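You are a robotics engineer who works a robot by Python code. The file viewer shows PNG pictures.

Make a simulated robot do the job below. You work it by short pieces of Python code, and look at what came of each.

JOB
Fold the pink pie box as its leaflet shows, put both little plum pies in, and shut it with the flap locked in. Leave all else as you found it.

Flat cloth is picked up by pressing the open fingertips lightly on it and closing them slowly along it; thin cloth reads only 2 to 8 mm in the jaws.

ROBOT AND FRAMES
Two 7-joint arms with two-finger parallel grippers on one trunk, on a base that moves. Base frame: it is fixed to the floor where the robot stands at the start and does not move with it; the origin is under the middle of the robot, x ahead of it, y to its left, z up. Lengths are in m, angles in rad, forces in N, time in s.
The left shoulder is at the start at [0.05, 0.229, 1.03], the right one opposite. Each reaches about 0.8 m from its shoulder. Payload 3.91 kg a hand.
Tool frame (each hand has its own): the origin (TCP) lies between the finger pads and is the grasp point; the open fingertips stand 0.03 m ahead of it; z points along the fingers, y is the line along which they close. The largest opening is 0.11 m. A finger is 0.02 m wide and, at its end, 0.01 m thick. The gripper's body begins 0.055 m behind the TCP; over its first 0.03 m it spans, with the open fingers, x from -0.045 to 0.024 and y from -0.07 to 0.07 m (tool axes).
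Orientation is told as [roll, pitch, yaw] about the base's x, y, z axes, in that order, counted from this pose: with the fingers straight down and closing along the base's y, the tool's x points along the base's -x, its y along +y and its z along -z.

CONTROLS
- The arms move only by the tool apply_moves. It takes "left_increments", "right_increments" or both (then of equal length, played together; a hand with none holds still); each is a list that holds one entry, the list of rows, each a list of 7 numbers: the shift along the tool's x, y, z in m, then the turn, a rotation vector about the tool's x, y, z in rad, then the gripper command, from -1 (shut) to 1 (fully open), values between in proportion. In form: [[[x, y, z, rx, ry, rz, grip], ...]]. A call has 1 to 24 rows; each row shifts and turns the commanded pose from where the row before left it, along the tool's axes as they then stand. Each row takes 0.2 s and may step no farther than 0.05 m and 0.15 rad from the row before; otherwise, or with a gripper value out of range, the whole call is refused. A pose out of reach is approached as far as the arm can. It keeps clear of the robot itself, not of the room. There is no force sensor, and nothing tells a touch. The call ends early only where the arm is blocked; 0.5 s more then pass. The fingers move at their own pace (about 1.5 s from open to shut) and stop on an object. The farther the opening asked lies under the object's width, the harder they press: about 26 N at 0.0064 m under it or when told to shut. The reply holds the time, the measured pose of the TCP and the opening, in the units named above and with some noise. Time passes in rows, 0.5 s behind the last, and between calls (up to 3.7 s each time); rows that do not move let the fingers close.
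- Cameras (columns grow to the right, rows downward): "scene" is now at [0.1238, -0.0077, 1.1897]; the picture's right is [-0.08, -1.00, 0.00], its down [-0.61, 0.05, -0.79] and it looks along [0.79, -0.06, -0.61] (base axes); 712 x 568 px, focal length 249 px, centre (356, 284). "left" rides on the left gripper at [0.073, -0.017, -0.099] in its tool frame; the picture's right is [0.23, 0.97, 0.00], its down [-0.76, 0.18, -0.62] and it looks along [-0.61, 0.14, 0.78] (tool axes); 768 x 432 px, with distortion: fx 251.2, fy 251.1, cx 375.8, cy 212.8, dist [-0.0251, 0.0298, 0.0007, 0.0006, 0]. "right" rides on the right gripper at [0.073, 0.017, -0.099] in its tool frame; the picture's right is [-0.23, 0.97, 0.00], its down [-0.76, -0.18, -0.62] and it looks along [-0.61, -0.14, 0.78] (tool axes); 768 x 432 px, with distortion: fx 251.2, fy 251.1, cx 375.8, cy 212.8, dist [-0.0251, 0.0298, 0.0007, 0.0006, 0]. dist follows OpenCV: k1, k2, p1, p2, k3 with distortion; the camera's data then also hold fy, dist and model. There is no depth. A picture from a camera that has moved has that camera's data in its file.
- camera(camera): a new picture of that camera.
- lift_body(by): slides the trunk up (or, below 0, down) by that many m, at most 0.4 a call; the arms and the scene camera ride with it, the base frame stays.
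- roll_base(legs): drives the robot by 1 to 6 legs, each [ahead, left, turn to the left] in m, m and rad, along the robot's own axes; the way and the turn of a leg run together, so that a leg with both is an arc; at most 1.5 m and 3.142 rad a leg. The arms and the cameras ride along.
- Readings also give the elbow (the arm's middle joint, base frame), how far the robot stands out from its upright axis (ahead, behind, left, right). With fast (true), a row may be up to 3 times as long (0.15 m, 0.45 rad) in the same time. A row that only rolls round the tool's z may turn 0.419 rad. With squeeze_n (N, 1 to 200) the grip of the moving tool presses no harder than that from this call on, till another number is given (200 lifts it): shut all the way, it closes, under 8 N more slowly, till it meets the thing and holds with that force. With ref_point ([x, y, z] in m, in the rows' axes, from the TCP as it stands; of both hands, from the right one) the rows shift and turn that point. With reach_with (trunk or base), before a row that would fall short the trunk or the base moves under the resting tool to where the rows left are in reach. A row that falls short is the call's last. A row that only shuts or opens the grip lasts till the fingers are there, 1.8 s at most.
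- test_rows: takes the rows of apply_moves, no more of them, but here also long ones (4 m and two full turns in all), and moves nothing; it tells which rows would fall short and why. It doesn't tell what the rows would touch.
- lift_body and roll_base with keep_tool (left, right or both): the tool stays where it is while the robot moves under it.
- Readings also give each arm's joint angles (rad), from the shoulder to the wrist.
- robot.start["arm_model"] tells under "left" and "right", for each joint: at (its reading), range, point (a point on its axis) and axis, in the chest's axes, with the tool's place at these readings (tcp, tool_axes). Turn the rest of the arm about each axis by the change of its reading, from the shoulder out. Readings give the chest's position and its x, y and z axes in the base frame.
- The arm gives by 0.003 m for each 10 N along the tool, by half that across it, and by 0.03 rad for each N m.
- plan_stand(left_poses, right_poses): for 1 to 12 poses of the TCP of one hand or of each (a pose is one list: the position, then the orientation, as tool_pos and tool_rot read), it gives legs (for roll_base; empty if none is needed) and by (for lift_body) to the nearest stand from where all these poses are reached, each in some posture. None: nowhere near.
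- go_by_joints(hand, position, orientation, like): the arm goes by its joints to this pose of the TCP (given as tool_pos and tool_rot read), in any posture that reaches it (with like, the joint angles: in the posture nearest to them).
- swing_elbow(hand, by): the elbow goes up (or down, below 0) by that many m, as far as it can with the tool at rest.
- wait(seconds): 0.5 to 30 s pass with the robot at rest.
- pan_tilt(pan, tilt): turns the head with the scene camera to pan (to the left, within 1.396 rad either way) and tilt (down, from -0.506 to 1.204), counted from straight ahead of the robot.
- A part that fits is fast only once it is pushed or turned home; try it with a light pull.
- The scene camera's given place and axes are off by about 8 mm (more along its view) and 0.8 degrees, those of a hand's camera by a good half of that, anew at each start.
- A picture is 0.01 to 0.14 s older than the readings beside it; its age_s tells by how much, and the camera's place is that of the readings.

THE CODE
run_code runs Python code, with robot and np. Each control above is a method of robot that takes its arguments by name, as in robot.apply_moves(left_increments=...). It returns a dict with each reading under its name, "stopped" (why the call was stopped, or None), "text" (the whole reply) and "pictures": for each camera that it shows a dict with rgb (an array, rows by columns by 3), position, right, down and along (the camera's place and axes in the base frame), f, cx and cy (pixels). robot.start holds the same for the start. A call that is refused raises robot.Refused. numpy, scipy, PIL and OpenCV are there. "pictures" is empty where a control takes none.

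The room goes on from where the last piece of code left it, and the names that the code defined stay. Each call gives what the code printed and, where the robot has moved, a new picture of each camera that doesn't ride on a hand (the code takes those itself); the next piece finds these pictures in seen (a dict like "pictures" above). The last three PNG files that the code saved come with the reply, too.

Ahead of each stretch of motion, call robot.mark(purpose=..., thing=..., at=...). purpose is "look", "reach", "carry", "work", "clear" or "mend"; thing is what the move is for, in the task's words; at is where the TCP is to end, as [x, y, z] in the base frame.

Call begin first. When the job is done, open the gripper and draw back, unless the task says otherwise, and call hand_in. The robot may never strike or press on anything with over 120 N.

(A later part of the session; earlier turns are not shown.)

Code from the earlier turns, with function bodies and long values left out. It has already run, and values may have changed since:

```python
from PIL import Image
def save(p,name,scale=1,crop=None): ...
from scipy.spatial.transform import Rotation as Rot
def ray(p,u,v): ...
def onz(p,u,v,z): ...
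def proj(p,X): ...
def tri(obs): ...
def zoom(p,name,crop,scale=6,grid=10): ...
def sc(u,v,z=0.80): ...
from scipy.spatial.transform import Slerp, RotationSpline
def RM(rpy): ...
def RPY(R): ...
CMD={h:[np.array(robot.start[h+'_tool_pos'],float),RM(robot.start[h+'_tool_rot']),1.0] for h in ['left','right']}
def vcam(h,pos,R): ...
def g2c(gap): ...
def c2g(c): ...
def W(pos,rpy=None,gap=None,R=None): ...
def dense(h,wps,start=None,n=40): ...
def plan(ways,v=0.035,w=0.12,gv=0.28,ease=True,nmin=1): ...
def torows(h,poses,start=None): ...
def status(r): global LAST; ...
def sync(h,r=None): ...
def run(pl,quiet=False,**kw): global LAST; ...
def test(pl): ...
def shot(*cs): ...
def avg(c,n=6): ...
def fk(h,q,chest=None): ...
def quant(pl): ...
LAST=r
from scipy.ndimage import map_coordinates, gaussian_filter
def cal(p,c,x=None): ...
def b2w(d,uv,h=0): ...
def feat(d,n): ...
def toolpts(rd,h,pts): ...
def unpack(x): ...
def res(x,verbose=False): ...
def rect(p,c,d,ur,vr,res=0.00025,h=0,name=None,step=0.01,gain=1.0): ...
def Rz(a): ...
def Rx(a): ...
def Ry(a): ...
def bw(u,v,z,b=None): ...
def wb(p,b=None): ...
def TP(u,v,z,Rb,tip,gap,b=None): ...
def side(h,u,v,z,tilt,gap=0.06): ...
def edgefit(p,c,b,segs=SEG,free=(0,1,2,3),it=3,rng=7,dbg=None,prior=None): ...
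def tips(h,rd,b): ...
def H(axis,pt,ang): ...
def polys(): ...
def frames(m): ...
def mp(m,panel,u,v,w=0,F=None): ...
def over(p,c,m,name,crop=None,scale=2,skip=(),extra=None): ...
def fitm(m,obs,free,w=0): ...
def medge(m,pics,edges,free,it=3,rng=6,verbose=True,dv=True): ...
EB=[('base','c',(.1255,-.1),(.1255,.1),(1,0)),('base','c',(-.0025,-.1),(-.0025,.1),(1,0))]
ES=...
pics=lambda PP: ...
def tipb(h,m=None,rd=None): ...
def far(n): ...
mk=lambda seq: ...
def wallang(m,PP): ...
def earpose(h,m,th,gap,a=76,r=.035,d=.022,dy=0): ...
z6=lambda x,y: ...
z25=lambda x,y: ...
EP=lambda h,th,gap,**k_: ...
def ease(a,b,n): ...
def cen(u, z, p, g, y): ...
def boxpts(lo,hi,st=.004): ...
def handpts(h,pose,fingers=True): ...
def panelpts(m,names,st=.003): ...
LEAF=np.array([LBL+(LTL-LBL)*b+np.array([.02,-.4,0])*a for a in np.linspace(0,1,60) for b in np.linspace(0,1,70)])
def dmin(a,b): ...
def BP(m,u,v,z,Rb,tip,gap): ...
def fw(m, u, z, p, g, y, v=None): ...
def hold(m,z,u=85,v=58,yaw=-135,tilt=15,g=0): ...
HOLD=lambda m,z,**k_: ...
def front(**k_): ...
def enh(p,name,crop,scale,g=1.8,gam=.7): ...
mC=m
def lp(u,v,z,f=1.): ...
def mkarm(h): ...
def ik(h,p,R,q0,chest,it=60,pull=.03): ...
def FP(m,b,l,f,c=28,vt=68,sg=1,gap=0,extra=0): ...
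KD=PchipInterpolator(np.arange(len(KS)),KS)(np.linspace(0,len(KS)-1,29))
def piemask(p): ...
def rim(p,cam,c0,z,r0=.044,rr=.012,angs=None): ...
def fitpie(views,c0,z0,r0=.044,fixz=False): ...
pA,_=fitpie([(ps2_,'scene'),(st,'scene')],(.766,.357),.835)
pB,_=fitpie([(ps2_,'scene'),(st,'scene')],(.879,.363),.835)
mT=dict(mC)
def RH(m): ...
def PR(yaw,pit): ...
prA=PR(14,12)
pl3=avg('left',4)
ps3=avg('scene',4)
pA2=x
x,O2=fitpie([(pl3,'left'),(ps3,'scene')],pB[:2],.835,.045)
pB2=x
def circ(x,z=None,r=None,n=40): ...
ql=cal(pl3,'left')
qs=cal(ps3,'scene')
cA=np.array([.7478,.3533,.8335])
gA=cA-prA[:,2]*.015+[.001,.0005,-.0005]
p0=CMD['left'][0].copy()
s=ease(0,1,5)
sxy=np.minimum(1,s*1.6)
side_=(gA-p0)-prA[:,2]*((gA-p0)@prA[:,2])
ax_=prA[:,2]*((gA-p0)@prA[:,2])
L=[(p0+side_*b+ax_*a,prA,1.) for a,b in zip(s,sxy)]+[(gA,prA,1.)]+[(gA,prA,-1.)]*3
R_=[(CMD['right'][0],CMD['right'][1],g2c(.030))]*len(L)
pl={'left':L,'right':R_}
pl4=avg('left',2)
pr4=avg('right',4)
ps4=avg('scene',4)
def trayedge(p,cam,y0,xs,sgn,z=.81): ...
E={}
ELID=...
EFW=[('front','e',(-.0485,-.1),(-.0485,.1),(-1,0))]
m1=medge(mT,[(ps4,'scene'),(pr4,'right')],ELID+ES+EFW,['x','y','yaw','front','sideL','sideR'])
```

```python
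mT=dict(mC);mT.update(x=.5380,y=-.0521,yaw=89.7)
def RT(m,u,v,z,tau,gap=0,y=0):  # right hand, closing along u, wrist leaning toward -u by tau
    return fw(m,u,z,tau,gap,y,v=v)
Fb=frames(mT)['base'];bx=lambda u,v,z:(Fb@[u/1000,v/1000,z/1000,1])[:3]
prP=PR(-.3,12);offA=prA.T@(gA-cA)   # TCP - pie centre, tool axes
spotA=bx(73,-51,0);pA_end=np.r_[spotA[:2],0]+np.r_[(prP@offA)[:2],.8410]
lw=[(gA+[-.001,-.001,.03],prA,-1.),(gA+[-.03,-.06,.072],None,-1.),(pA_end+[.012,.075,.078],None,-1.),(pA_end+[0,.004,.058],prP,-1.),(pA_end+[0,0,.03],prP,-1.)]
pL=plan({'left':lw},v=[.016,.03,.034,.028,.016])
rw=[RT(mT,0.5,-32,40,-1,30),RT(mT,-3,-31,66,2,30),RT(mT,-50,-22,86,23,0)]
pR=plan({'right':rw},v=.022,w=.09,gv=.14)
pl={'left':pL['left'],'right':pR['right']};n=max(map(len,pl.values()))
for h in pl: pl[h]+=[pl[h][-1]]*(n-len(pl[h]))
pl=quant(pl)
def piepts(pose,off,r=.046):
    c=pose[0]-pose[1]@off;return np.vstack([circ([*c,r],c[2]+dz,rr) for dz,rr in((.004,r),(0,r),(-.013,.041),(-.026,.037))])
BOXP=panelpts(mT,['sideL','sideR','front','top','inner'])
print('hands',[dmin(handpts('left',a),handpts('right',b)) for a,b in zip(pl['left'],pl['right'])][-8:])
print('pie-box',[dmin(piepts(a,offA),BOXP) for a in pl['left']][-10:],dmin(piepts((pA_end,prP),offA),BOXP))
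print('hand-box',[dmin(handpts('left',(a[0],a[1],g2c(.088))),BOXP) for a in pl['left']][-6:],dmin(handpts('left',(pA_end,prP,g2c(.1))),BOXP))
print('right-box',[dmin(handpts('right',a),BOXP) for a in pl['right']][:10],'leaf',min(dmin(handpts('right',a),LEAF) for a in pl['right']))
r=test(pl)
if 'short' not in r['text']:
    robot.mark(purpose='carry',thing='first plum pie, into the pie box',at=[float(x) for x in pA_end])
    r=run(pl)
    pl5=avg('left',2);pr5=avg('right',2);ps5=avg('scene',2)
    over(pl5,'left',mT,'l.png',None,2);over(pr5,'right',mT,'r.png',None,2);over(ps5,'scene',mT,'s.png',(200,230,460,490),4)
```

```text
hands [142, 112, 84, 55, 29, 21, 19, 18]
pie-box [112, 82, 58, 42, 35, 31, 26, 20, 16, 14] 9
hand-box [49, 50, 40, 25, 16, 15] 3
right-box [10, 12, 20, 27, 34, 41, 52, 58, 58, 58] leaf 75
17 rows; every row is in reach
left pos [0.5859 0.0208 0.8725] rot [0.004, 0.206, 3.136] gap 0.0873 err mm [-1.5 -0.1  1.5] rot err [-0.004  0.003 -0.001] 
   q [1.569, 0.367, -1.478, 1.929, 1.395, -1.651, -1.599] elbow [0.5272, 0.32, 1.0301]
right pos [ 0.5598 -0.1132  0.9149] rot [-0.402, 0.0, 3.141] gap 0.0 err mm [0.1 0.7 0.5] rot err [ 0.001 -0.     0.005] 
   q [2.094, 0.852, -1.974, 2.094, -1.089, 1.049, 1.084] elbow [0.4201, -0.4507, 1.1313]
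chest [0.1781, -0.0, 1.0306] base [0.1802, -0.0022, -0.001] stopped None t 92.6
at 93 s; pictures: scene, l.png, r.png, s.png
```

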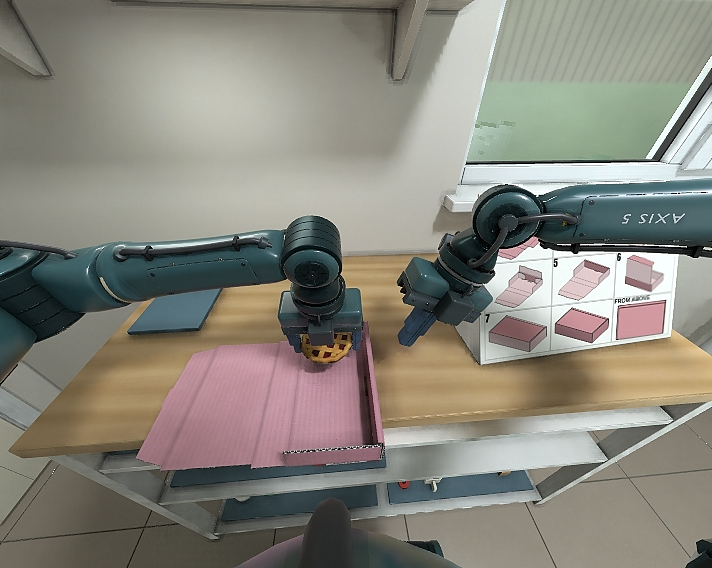

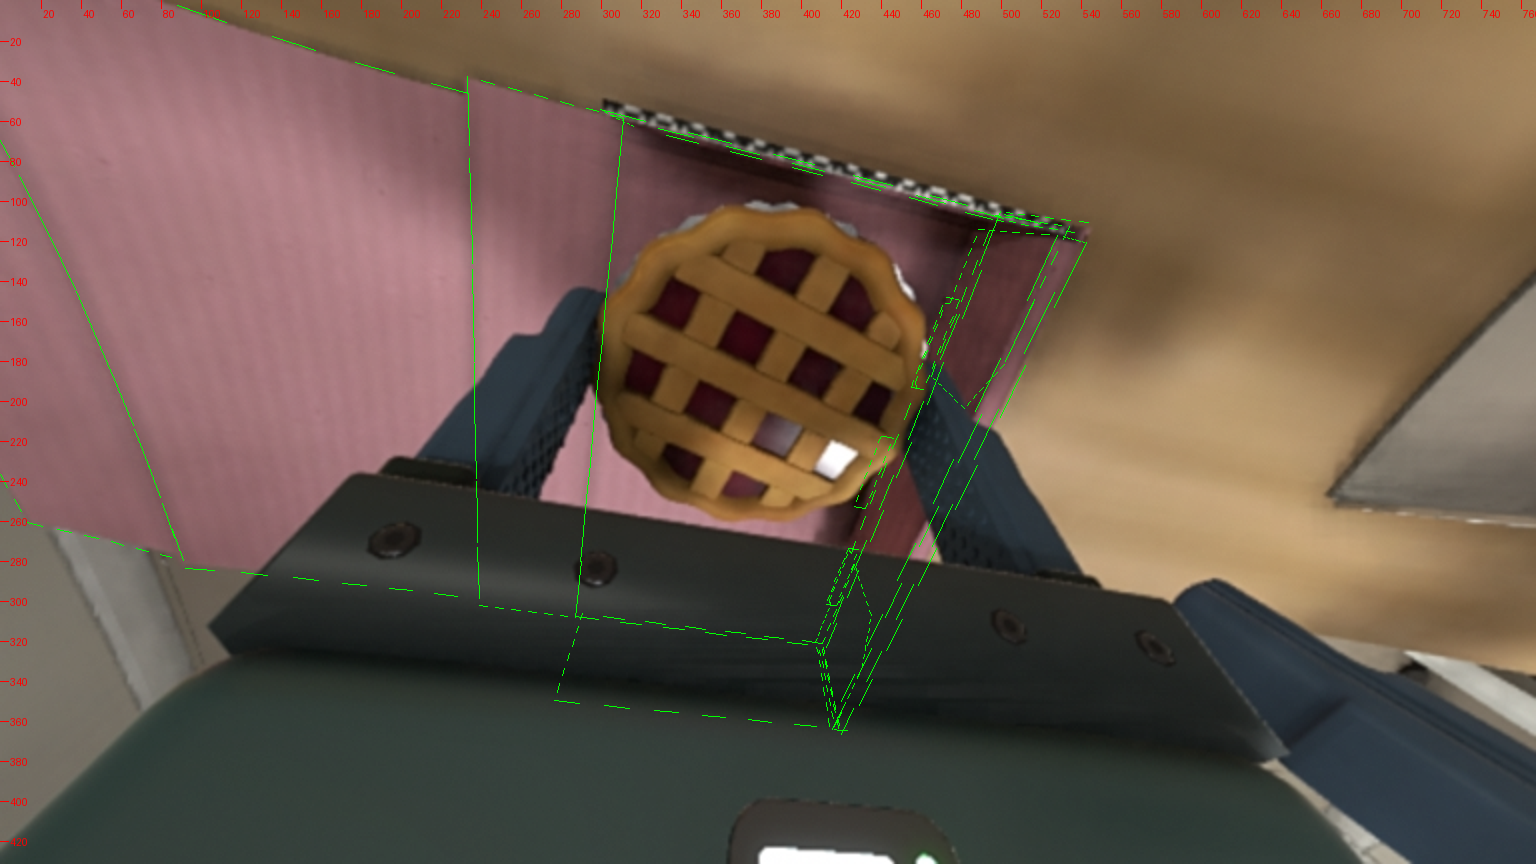

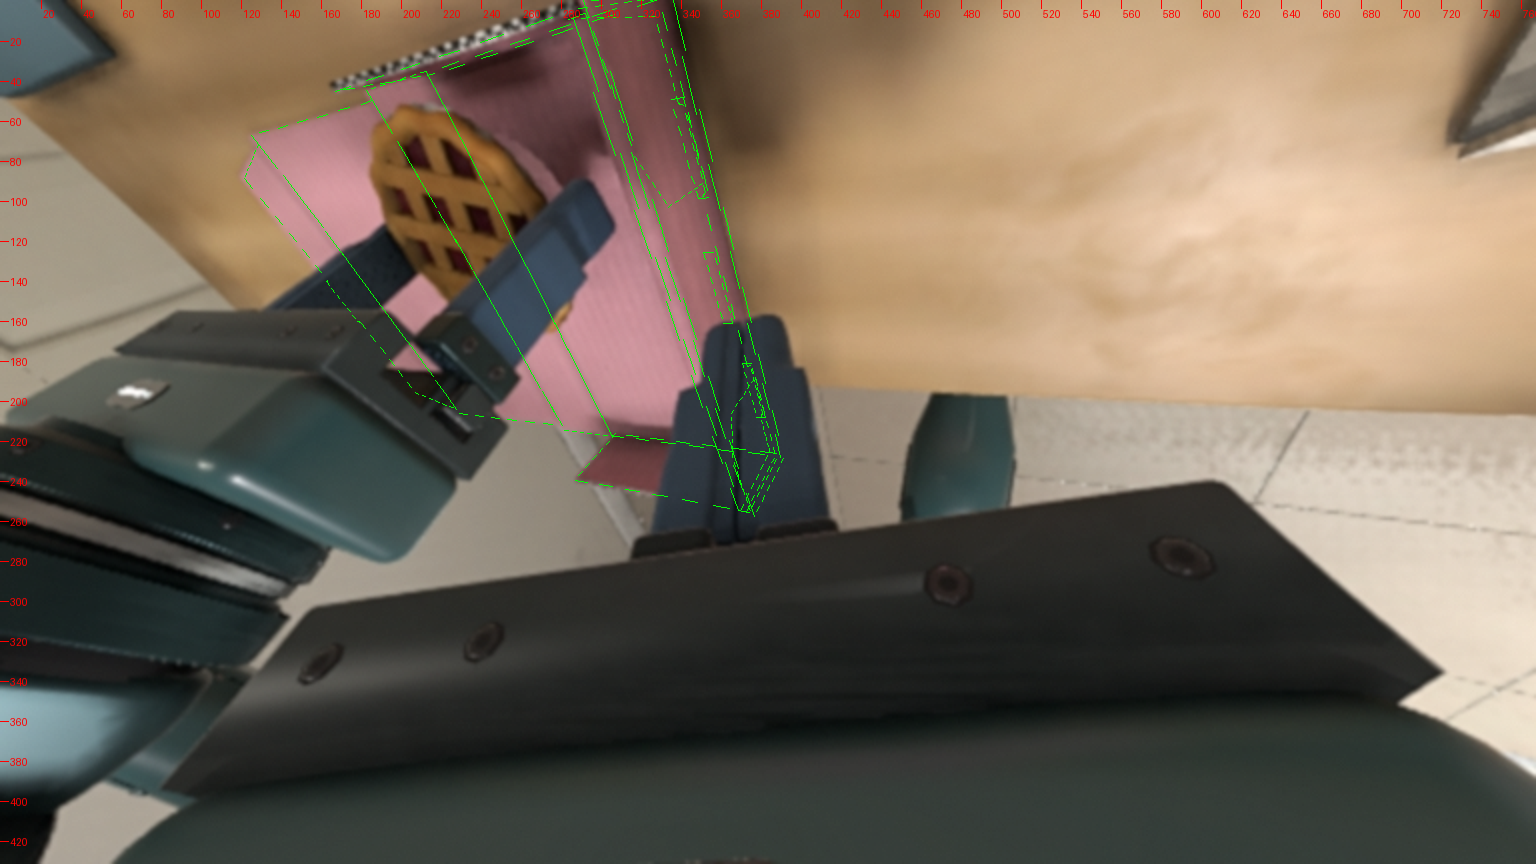

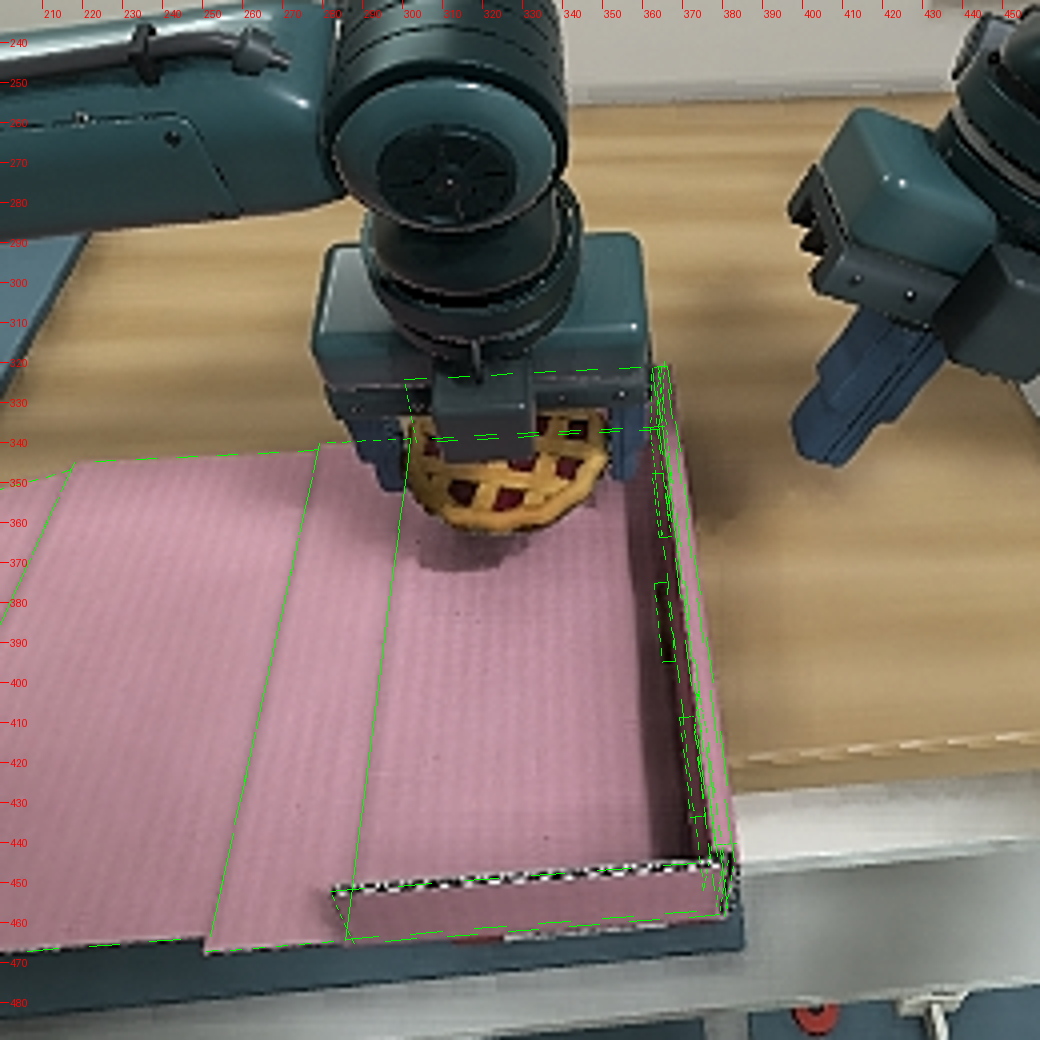

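```python
pE=pA_end+[.0012,.0015,0]
L=[(CMD['left'][0]*(1-a)+pE*a,prP,-1.) for a in (.3,.65,.9,1,1)]+[(pE,prP,g2c(.095))]*2
pl={'left':L};r=test(pl)
robot.mark(purpose='carry',thing='first plum pie, set down in the box',at=[float(x) for x in pE])
r=run(pl)
pl6=avg('left',2);over(pl6,'left',mT,'a.png',(200,20,600,300),3)
cB=np.array([.8585,.3592,.8335]);prB=PR(16,23);preB=cB-prB[:,2]*(.015+.06)
lw=[(pE+[-.003,0,.03],prP,g2c(.095)),(pE+[0,.012,.066],prP,g2c(.095)),(np.array([.66,.15,.925]),None,1.),(preB+[-.02,-.03,.017],prB,1.),(preB,prB,1.)]
pl=quant(plan({'left':lw},v=[.016,.024,.044,.044,.025]))
rp=handpts('right',tuple(CMD['right']))
print('hands',[dmin(handpts('left',a),rp) for a in pl['left']][:8],'box',[dmin(handpts('left',a),BOXP) for a in pl['left']][:9])
r=test(pl)
if 'short' not in r['text'] and abs(LAST['left_finger_gap']-.095)<.003:
    robot.mark(purpose='reach',thing='second plum pie',at=[float(x) for x in cB-prB[:,2]*.015])
    r=run(pl)
    pl7=avg('left',3);pr7=avg('right',2);ps7=avg('scene',3)
    x,O=fitpie([(pl7,'left')],cB[:2],.835,.0444,fixz=True);pB3=x
    over(pl7,'left',mT,'l.png',None,1.6,extra=circ(pB3));over(ps7,'scene',mT,'s.png',(120,230,460,490),3.5)
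```

```text
7 rows; every row is in reach
left pos [0.5894 0.0245 0.8428] rot [0.004, 0.206, 3.136] gap 0.0951 err mm [0.8 2.1 1.8] rot err [-0.004  0.003 -0.001] 
   q [1.538, 0.379, -1.538, 1.934, 1.344, -1.595, -1.597] elbow [0.5218, 0.3246, 1.0186]
right pos [ 0.5598 -0.1132  0.915 ] rot [-0.402, 0.0, 3.139] gap 0.0 err mm [0.1 0.7 0.6] rot err [ 0.001 -0.     0.003] 
   q [2.098, 0.852, -1.97, 2.093, -1.084, 1.054, 1.084] elbow [0.4169, -0.4511, 1.132]
chest [0.1781, -0.0001, 1.0282] base [0.1802, -0.0022, -0.001] stopped None t 94.2
hands [32, 23, 20, 28, 42, 75, 116, 155] box [7, 8, 14, 32, 49, 49, 47, 53, 82]
16 rows; every row is in reach
left pos [0.8285 0.3515 0.9038] rot [0.002, 0.4, -2.864] gap 0.11 err mm [-1.8  0.4  1.3] rot err [-0.002  0.001 -0.002] 
   q [1.592, 0.735, -1.435, 1.107, 1.278, -1.391, -2.487] elbow [0.4741, 0.4205, 1.0378]
right pos [ 0.5597 -0.1132  0.915 ] rot [-0.402, 0.0, 3.139] gap 0.0 err mm [0.  0.7 0.6] rot err [ 0.001 -0.     0.003] 
   q [2.096, 0.852, -1.972, 2.094, -1.087, 1.051, 1.084] elbow [0.4169, -0.4511, 1.132]
chest [0.1783, -0.0003, 1.0285] base [0.1802, -0.0022, -0.001] stopped None t 98.0
pie [0.8592 0.3595 0.835  0.0443] [55] med 0.62
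at 98 s; pictures: scene, a.png, l.png, s.png
```

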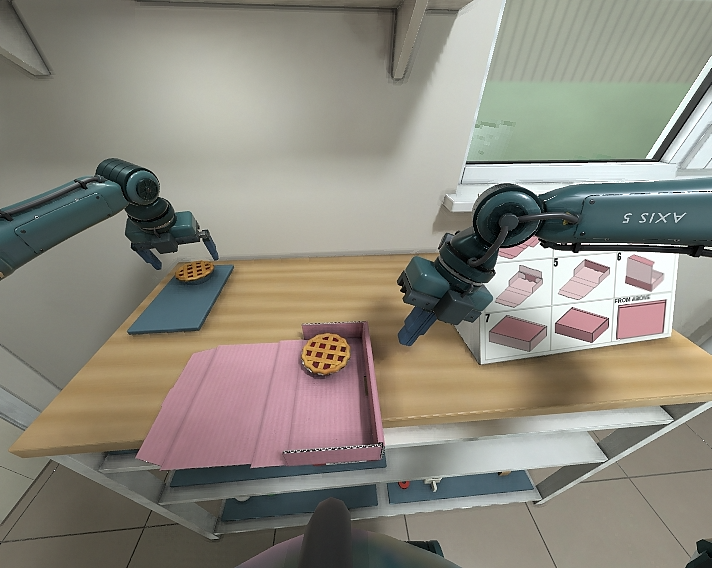

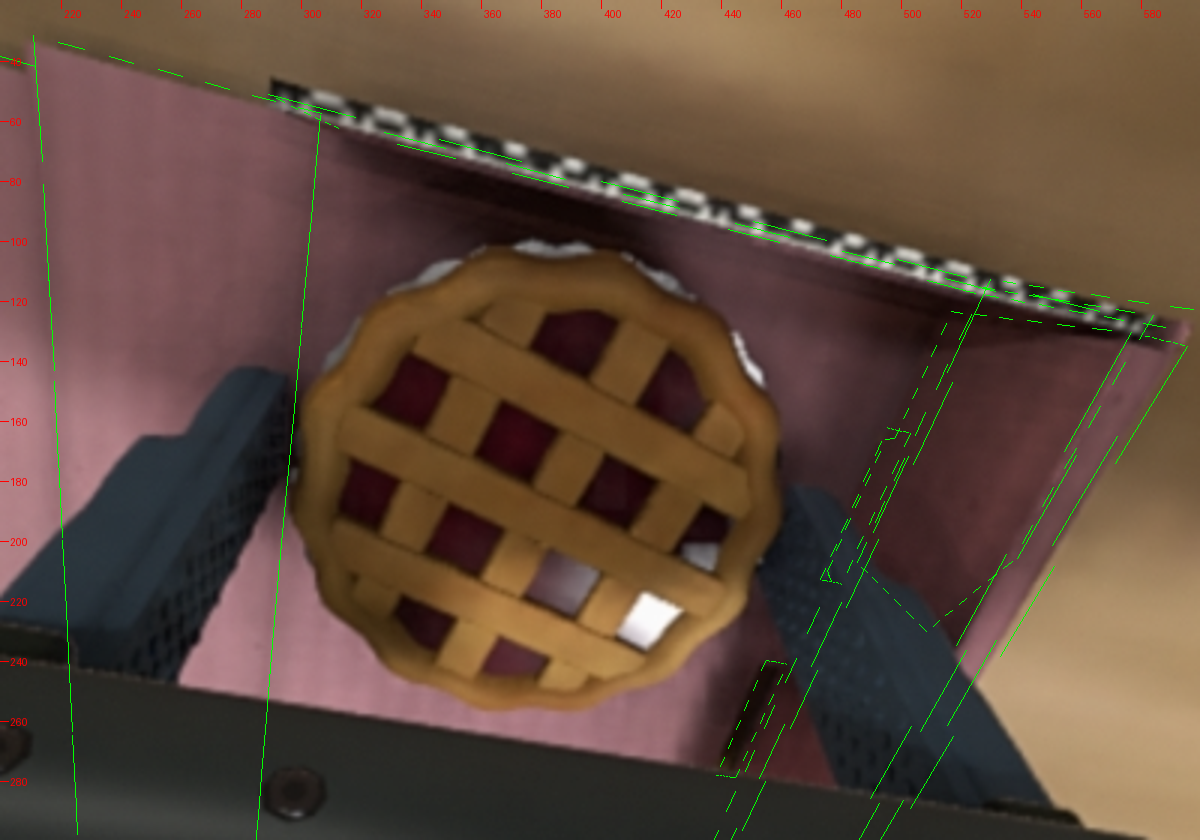

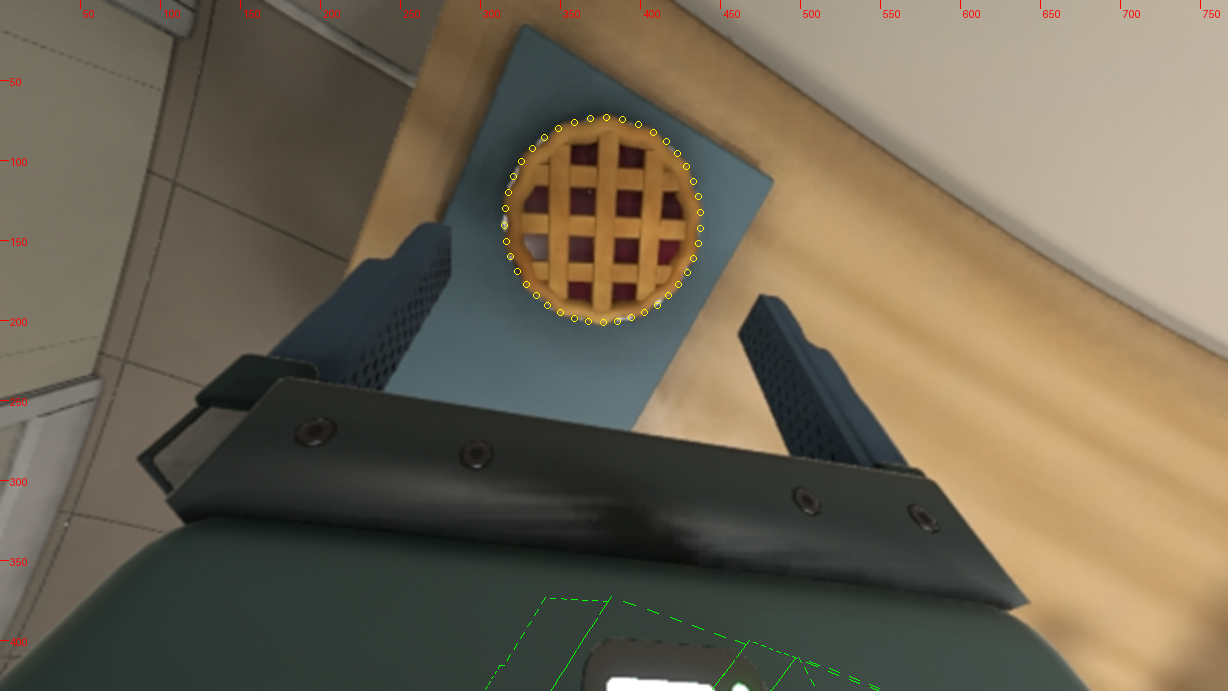

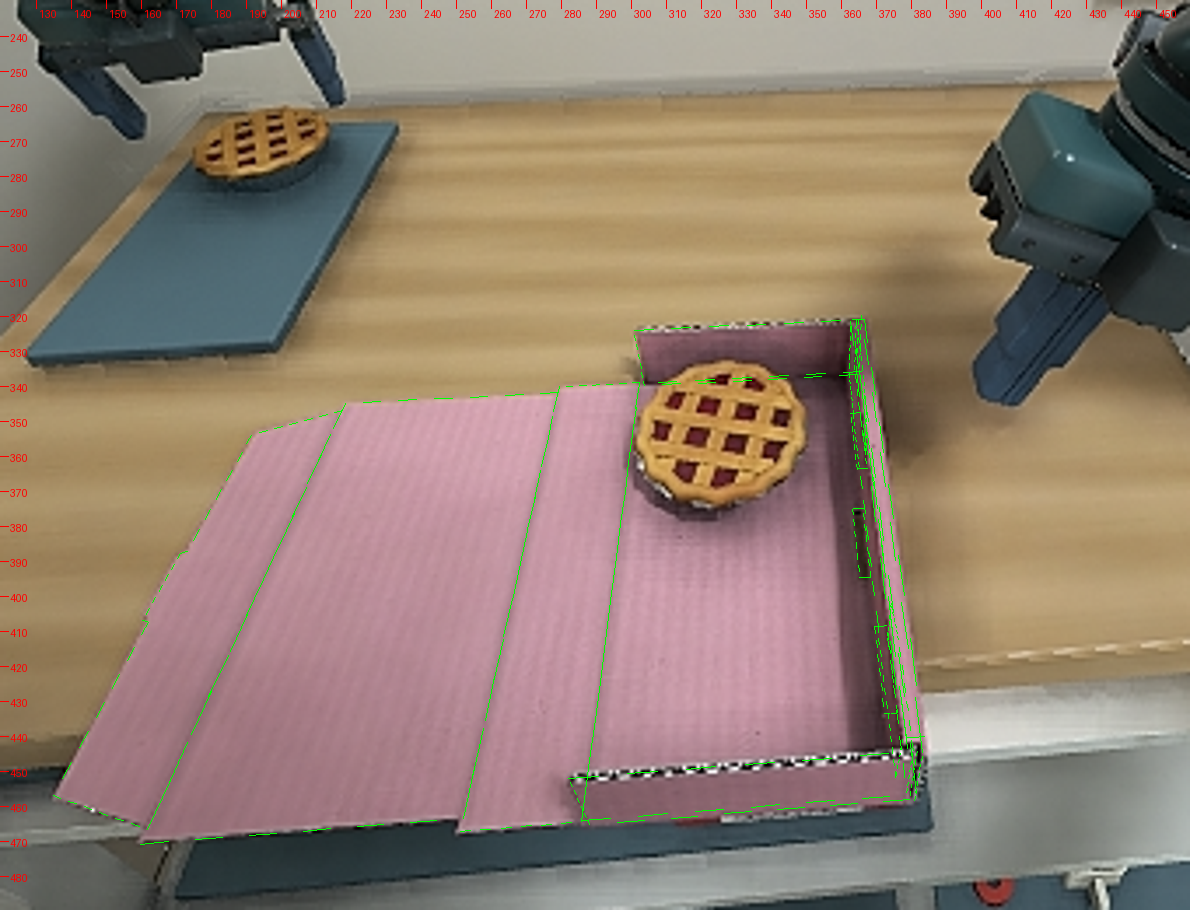

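```python
cB=np.array([.8590,.3594,.8335]);gB=cB-prB[:,2]*.015+[.001,-.0004,-.0005]
p0=CMD['left'][0].copy();s=ease(0,1,5);sxy=np.minimum(1,s*1.6)
ax_=prB[:,2]*((gB-p0)@prB[:,2]);side_=(gB-p0)-ax_
L=[(p0+side_*b+ax_*a,prB,1.) for a,b in zip(s,sxy)]+[(gB,prB,1.)]+[(gB,prB,-1.)]*2
pl={'left':L};r=test(pl)
robot.mark(purpose='reach',thing='second plum pie',at=[float(x) for x in gB])
r=run(pl,squeeze_n=8)
pl8=avg('left',2)
x,O=fitpie([(pl8,'left')],cB[:2],.835,.0444,fixz=True);pB4=x
Image.fromarray(np.asarray(pl8['rgb'])).resize((1536,864),Image.BICUBIC).save('l.png')
x,O=fitpie([(pl6,'left')],spotA[:2],.829,.0444,fixz=True);pieA=x;print('pie A in box',((np.r_[x[:2],.8]-Fb[:3,3])@Fb[:3,:3]*1000).round(1))
# which stand serves the closing? emulate by shifting the targets
for bxy in ([0.0,0],[-.03,0],[-.03,-.06],[0,-.06]):
    sh=np.array([.1802-bxy[0],-.0022-bxy[1],0]);S=lambda w:(w[0]+sh,w[1],w[2])
    pp=PR(0,23);w0=FP(mT,0,0,0,sg=-1,gap=30)
    L=[(np.array([.487,.022,.92]),pp,.7),(np.array([.487,.022,.84]),pp,.7),(np.array([.47,.03,.92]),pp,.7),(np.array([.42,.15,.90]),Slerp([0,1],Rot.from_matrix([pp,w0[1]]))(.55).as_matrix(),0),(w0[0]-[.05,0,0],w0[1],w0[2]),w0]+[FP(mT,*k,sg=-1) for k in KD[2::2]]
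    print(bxy);r=test({'left':[S(w) for w in L]})
    r=test({'right':[S(RT(mT,-50,-22,86,23)),S(RT(mT,-3,-20,42,22)),S(RT(mT,0,-10,110,15)),S(RT(mT,55,0,70,10)),S(RT(mT,40,0,40,5))]})
```

```text
8 rows; every row is in reach
left pos [0.8528 0.3579 0.8477] rot [0.002, 0.4, -2.864] gap 0.0862 err mm [-1.6  0.5  0.9] rot err [-0.002  0.001 -0.002] 
   q [1.497, 0.648, -1.435, 0.92, 1.255, -1.267, -2.566] elbow [0.4898, 0.3971, 1.0113]
right pos [ 0.5598 -0.1132  0.915 ] rot [-0.402, 0.0, 3.139] gap 0.0 err mm [0.1 0.7 0.6] rot err [ 0.001 -0.     0.003] 
   q [2.096, 0.852, -1.972, 2.094, -1.087, 1.051, 1.084] elbow [0.4169, -0.4511, 1.132]
chest [0.1783, -0.0002, 1.0285] base [0.1802, -0.0022, -0.001] stopped None t 101.5
pie [0.8606 0.3582 0.835  0.0438] [54] med 0.64
pie [0.5929 0.0248 0.829  0.0431] [18] med 0.64
pie A in box [ 77.2 -54.5  -0.8]
[0.0, 0]
20 rows; left hand would fall short: row 8, 9, 10, 11, 12, 13, 14 (row 8: joint 3, 7 at its end (1 is at the shoulder); short by 0.034 m and 0.454 rad; another posture of the arm reaches the last pose; with reach_with the robot looks for a place from which the rows are in reach)
5 rows; every row is in reach
[-0.03, 0]
20 rows; left hand would fall short: row 8, 9, 10, 11, 12, 13, 14 (row 8: joint 3, 7 at its end (1 is at the shoulder); short by 0.031 m and 0.384 rad; another posture of the arm reaches the last pose; with reach_with the robot looks for a place from which the rows are in reach)
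5 rows; every row is in reach
[-0.03, -0.06]
20 rows; left hand would fall short: row 8, 9, 10, 11, 12, 13, 14 (row 8: joint 3, 7 at its end (1 is at the shoulder); short by 0.031 m and 0.384 rad; another posture of the arm reaches the last pose; with reach_with the robot looks for a place from which the rows are in reach)
5 rows; every row is in reach
[0, -0.06]
20 rows; left hand would fall short: row 4, 5, 8, 9, 10, 11, 12, 13, 14 (row 4: joint 4 at its end (1 is at the shoulder); short by 0.004 m and 0.017 rad; another posture of the arm reaches the last pose; with reach_with the robot looks for a place from which the rows are in reach)
5 rows; every row is in reach
at 102 s; pictures: scene, l.png
```

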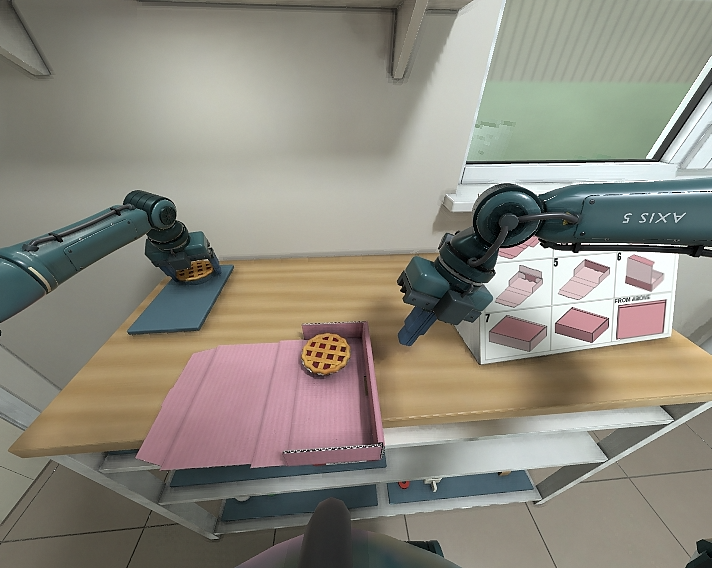

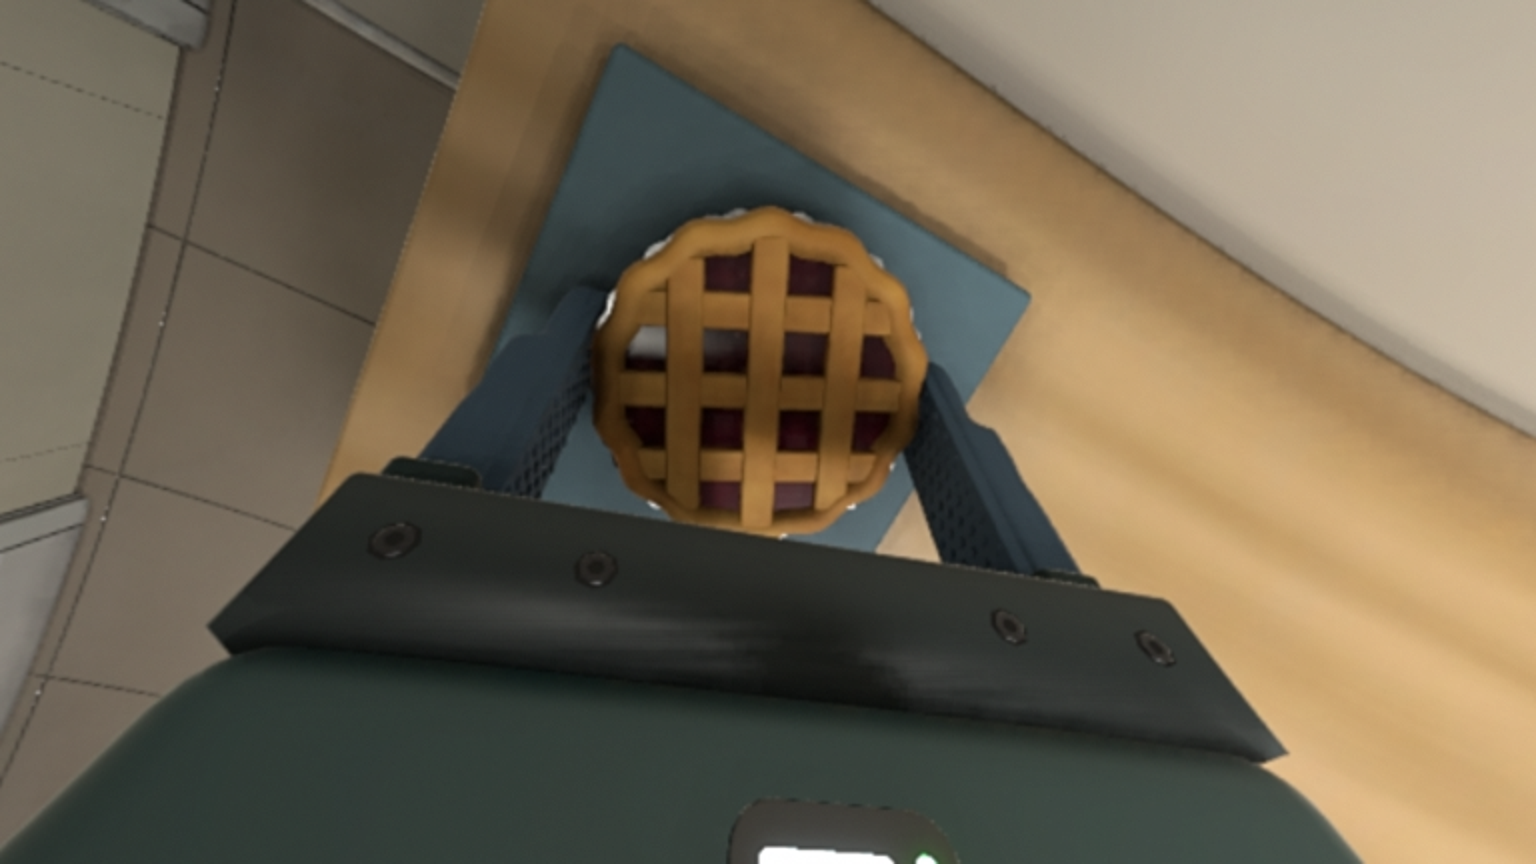

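```python
offB=prB.T@(np.array(LAST['left_tool_pos'])-np.r_[pB4[:2],.8335]);print('offB',offB.round(4),'offA',offA.round(4))
prQ=PR(-.3,23);spotB=bx(73,50,0);pB_end=np.r_[spotB[:2],0]+np.r_[(prQ@offB)[:2],.8402]
via=np.array([pB_end[0]+.215+.004,.065,.922])
lw=[(gB+[-.004,-.002,.03],prB,-1.),(gB+[-.04,-.06,.068],None,-1.),(via,prQ,-1.)]
pl=plan({'left':lw},v=[.016,.03,.036]);r=test(pl)
print([dmin(handpts('left',(via-[dx,0,0],prQ,g2c(.087))),rp) for dx in (0,.07,.14,.215)],[dmin(piepts((via-[dx,0,0],prQ),offB),BOXP) for dx in (0,.07,.14,.215)])
if 'short' not in r['text']:
    robot.mark(purpose='carry',thing='second plum pie, into the pie box',at=[float(x) for x in pB_end])
    r=run(pl)
    if r['left_finger_gap']>.08:
        r=robot.roll_base(legs=[[-.215,0,0]],keep_tool='right');LAST=r;print(r['text']);sync('left',r)
        pl9=avg('left',3);pr9=avg('right',3);ps9=avg('scene',3)
        over(pl9,'left',mT,'l.png',None,2);over(pr9,'right',mT,'r.png',None,2);over(ps9,'scene',mT,'s.png',(180,200,440,400),5)
```

```text
offB [-0.0014 -0.0018 -0.016 ] offA [ 0.001  -0.0002 -0.0143]
13 rows; every row is in reach
[82, 63, 62, 80] [44, 36, 54, 42]
left pos [0.7011 0.0665 0.9239] rot [-0.005, 0.403, 3.138] gap 0.0862 err mm [1.3 1.5 1.9] rot err [ 0.005 -0.002  0.004] 
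   q [1.641, 0.442, -1.435, 1.691, 1.271, -1.6, -1.916] elbow [0.5152, 0.3431, 1.0515]
right pos [ 0.5598 -0.1131  0.9149] rot [-0.402, 0.0, 3.141] gap 0.0 err mm [0.1 0.8 0.5] rot err [ 0.001 -0.     0.005] 
   q [2.098, 0.852, -1.97, 2.093, -1.084, 1.054, 1.084] elbow [0.4208, -0.4501, 1.1334]
chest [0.1775, 0.0006, 1.0284] base [0.1802, -0.0022, -0.001] stopped None t 104.7
clock: 109.5
left_tool_pos: [0.488, 0.0652, 0.9245]
left_tool_rot: [-0.004, 0.403, 3.135]
left_finger_gap: 0.0862
left_joint angles: [1.637, 0.442, -1.436, 1.693, 1.265, -1.595, -1.915]
left_elbow: [0.3056, 0.3438, 1.0501]
right_tool_pos: [0.5608, -0.1158, 0.9155]
right_tool_rot: [-0.402, 0.0, 3.139]
right_finger_gap: 0.0
right_joint angles: [1.819, 0.41, -1.859, 1.026, -0.935, 1.321, 0.524]
right_elbow: [0.2984, -0.3341, 1.0941]
trunk travel left (down, up): [-0.25, 0.253]
robot x, y, heading: [-0.0337, -0.0002, -0.008]
stands out: [0.696, 0.295, 0.404, 0.405]
chest position: [-0.0354, 0.001, 1.0297]
chest axes: [[1.0, -0.0041, 0.0004], [0.0041, 1.0, 0.0], [-0.0004, 0.0, 1.0]]
head pan, tilt: [-0.082, 0.658]
at 109 s; pictures: scene, l.png, r.png, s.png
```

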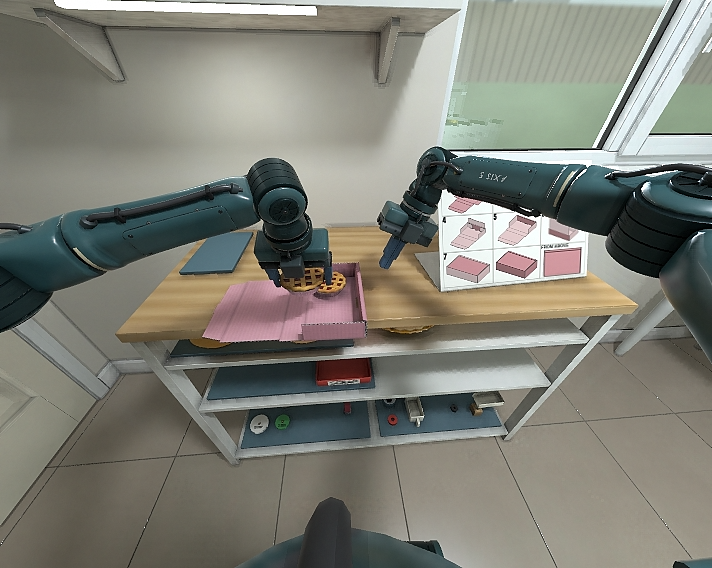

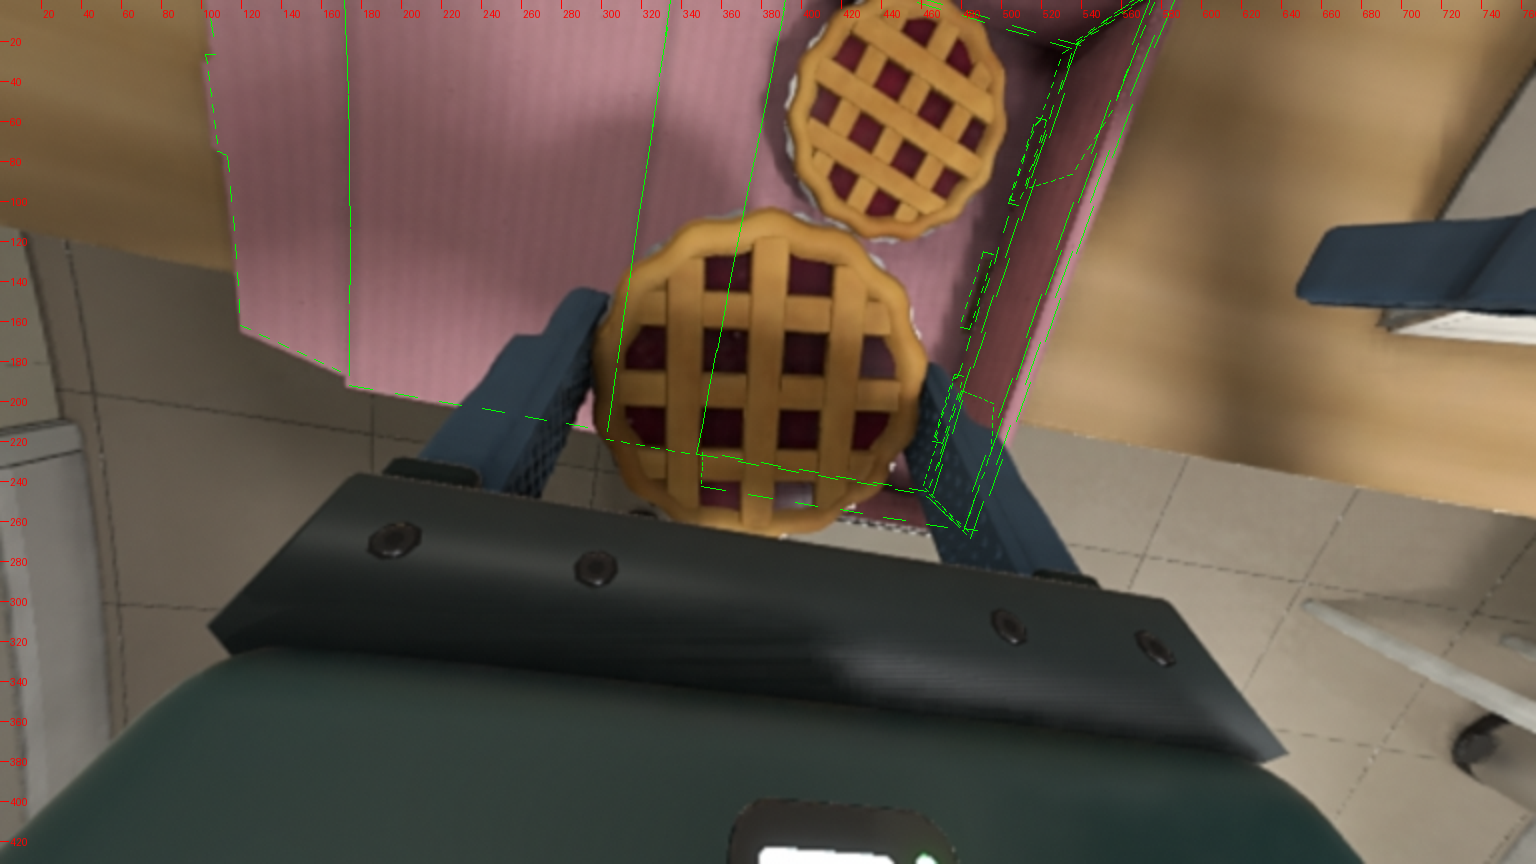

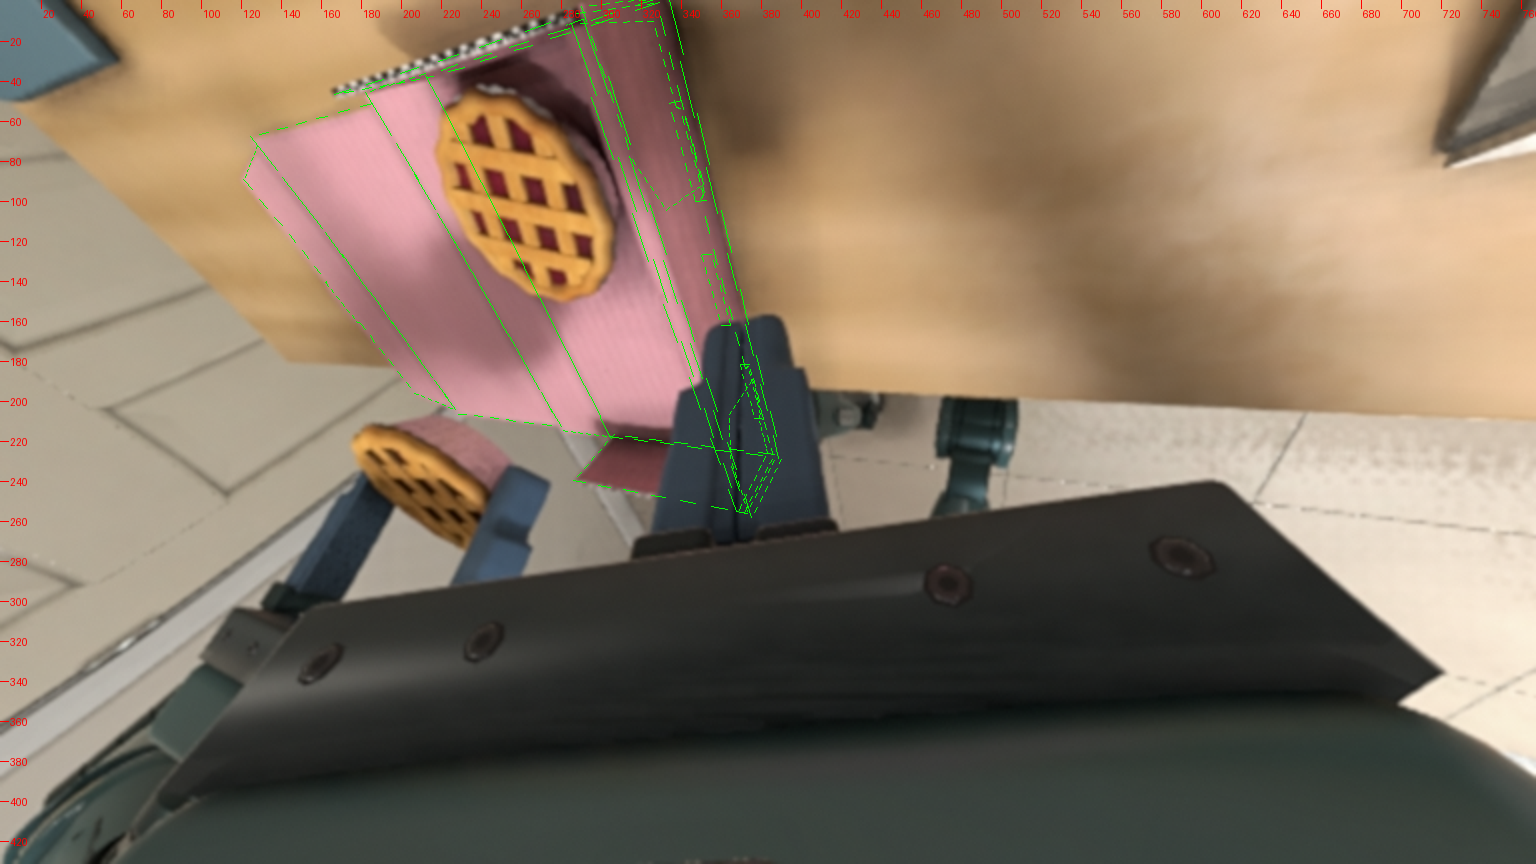

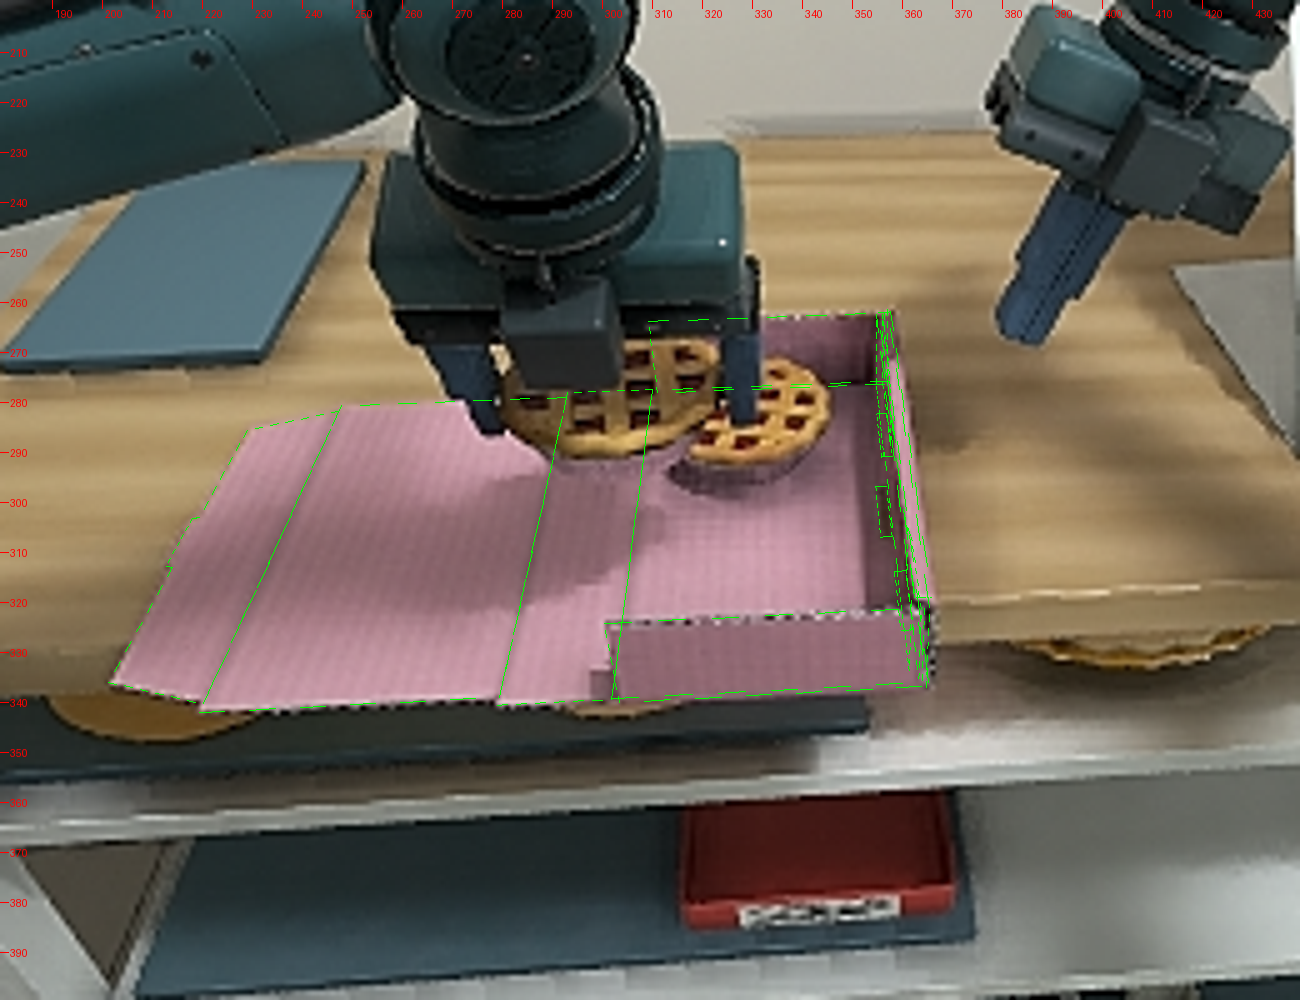

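```python
CMD['left'][0]=np.array(LAST['left_tool_pos'])-[.0013,.0015,.0022];sync('right');CMD['right'][0]=CMD['right'][0]-[0,.0007,.0006]
m2=medge(mT,[(pl9,'left'),(pr9,'right'),(ps9,'scene')],ELID+ES+EFW,['x','y','yaw'])
x,O=fitpie([(pl9,'left')],pieA[:2],.829,.0444,fixz=True);print('pie A',((np.r_[x[:2],.8]-Fb[:3,3])@Fb[:3,:3]*1000).round(1))
x,O=fitpie([(pl9,'left'),(pr9,'right')],pieA[:2],.829,.0444);print('pie A',((np.r_[x[:2],.8]-Fb[:3,3])@Fb[:3,:3]*1000).round(1))
ql=cal(pl9,'left');qr=cal(pr9,'right')
print('edge',[onz(ql,u,v,.7997)[:2].round(4) for u,v in [(5,115),(115,135.5),(512,211),(700,245)]],[onz(qr,u,v,.7997)[:2].round(4) for u,v in [(146,180.5),(185,182.5),(410,194),(600,202)]])
spotB=bx(73,49,0);pB_end=np.r_[spotB[:2],0]+np.r_[(prQ@offB)[:2],.8404]-[.0005,.0005,0]
lw=[(pB_end+[0,.008,.055],prQ,-1.),(pB_end+[0,.0,.03],prQ,-1.),(pB_end+[0,0,.012],prQ,-1.)]
pl=plan({'left':lw},v=[.022,.016,.012])
print([dmin(handpts('left',(a[0],a[1],g2c(.087))),BOXP) for a in pl['left']],[dmin(piepts(a,offB),BOXP) for a in pl['left']],dmin(handpts('left',(pB_end,prQ,g2c(.095))),BOXP))
r=test(pl)
robot.mark(purpose='carry',thing='second plum pie, set down in the box',at=[float(x) for x in pB_end])
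r=run(pl)
pl10=avg('left',2);over(pl10,'left',mT,'l.png',(150,0,650,300),3)
```

```text
{'x': 0.537, 'y': -0.0537, 'yaw': 89.7} n 739 med 0.33 offs [[0.3, 0.4, 3.0], [0.1, -3.2, 3.6], [-1.3, -0.1, 2.6]]
Traceback (most recent call last):
  File "code82", line 3, in <module>
    x,O=fitpie([(pl9,'left')],pieA[:2],.829,.0444,fixz=True);print('pie A',((np.r_[x[:2],.8]-Fb[:3,3])@Fb[:3,:3]*1000).round(1))
        ~~~~~~^^^^^^^^^^^^^^^^^^^^^^^^^^^^^^^^^^^^^^^^^^^^^^
  File "code72", line 19, in fitpie
    s=least_squares(f,x,loss='cauchy',f_scale=1,x_scale=.001);x=s.x
  File "code72", line 18, in f
    return np.r_[np.concatenate([[ (np.linalg.norm(onz(q,*uv,y[2])[:2]-y[:2])-y[3])*1000 for uv in o] for q,o in O if len(o)]),(y[2]-z0)*(1e6 if fixz else 100)]
                 ~~~~~~~~~~~~~~^^^^^^^^^^^^^^^^^^^^^^^^^^^^^^^^^^^^^^^^^^^^^^^^^^^^^^^^^^^^^^^^^^^^^^^^^^^^^^^^^^^^^^^^^^^^^^^
ValueError: need at least one array to concatenate
at 109 s; pictures: none, as the robot has not moved
```

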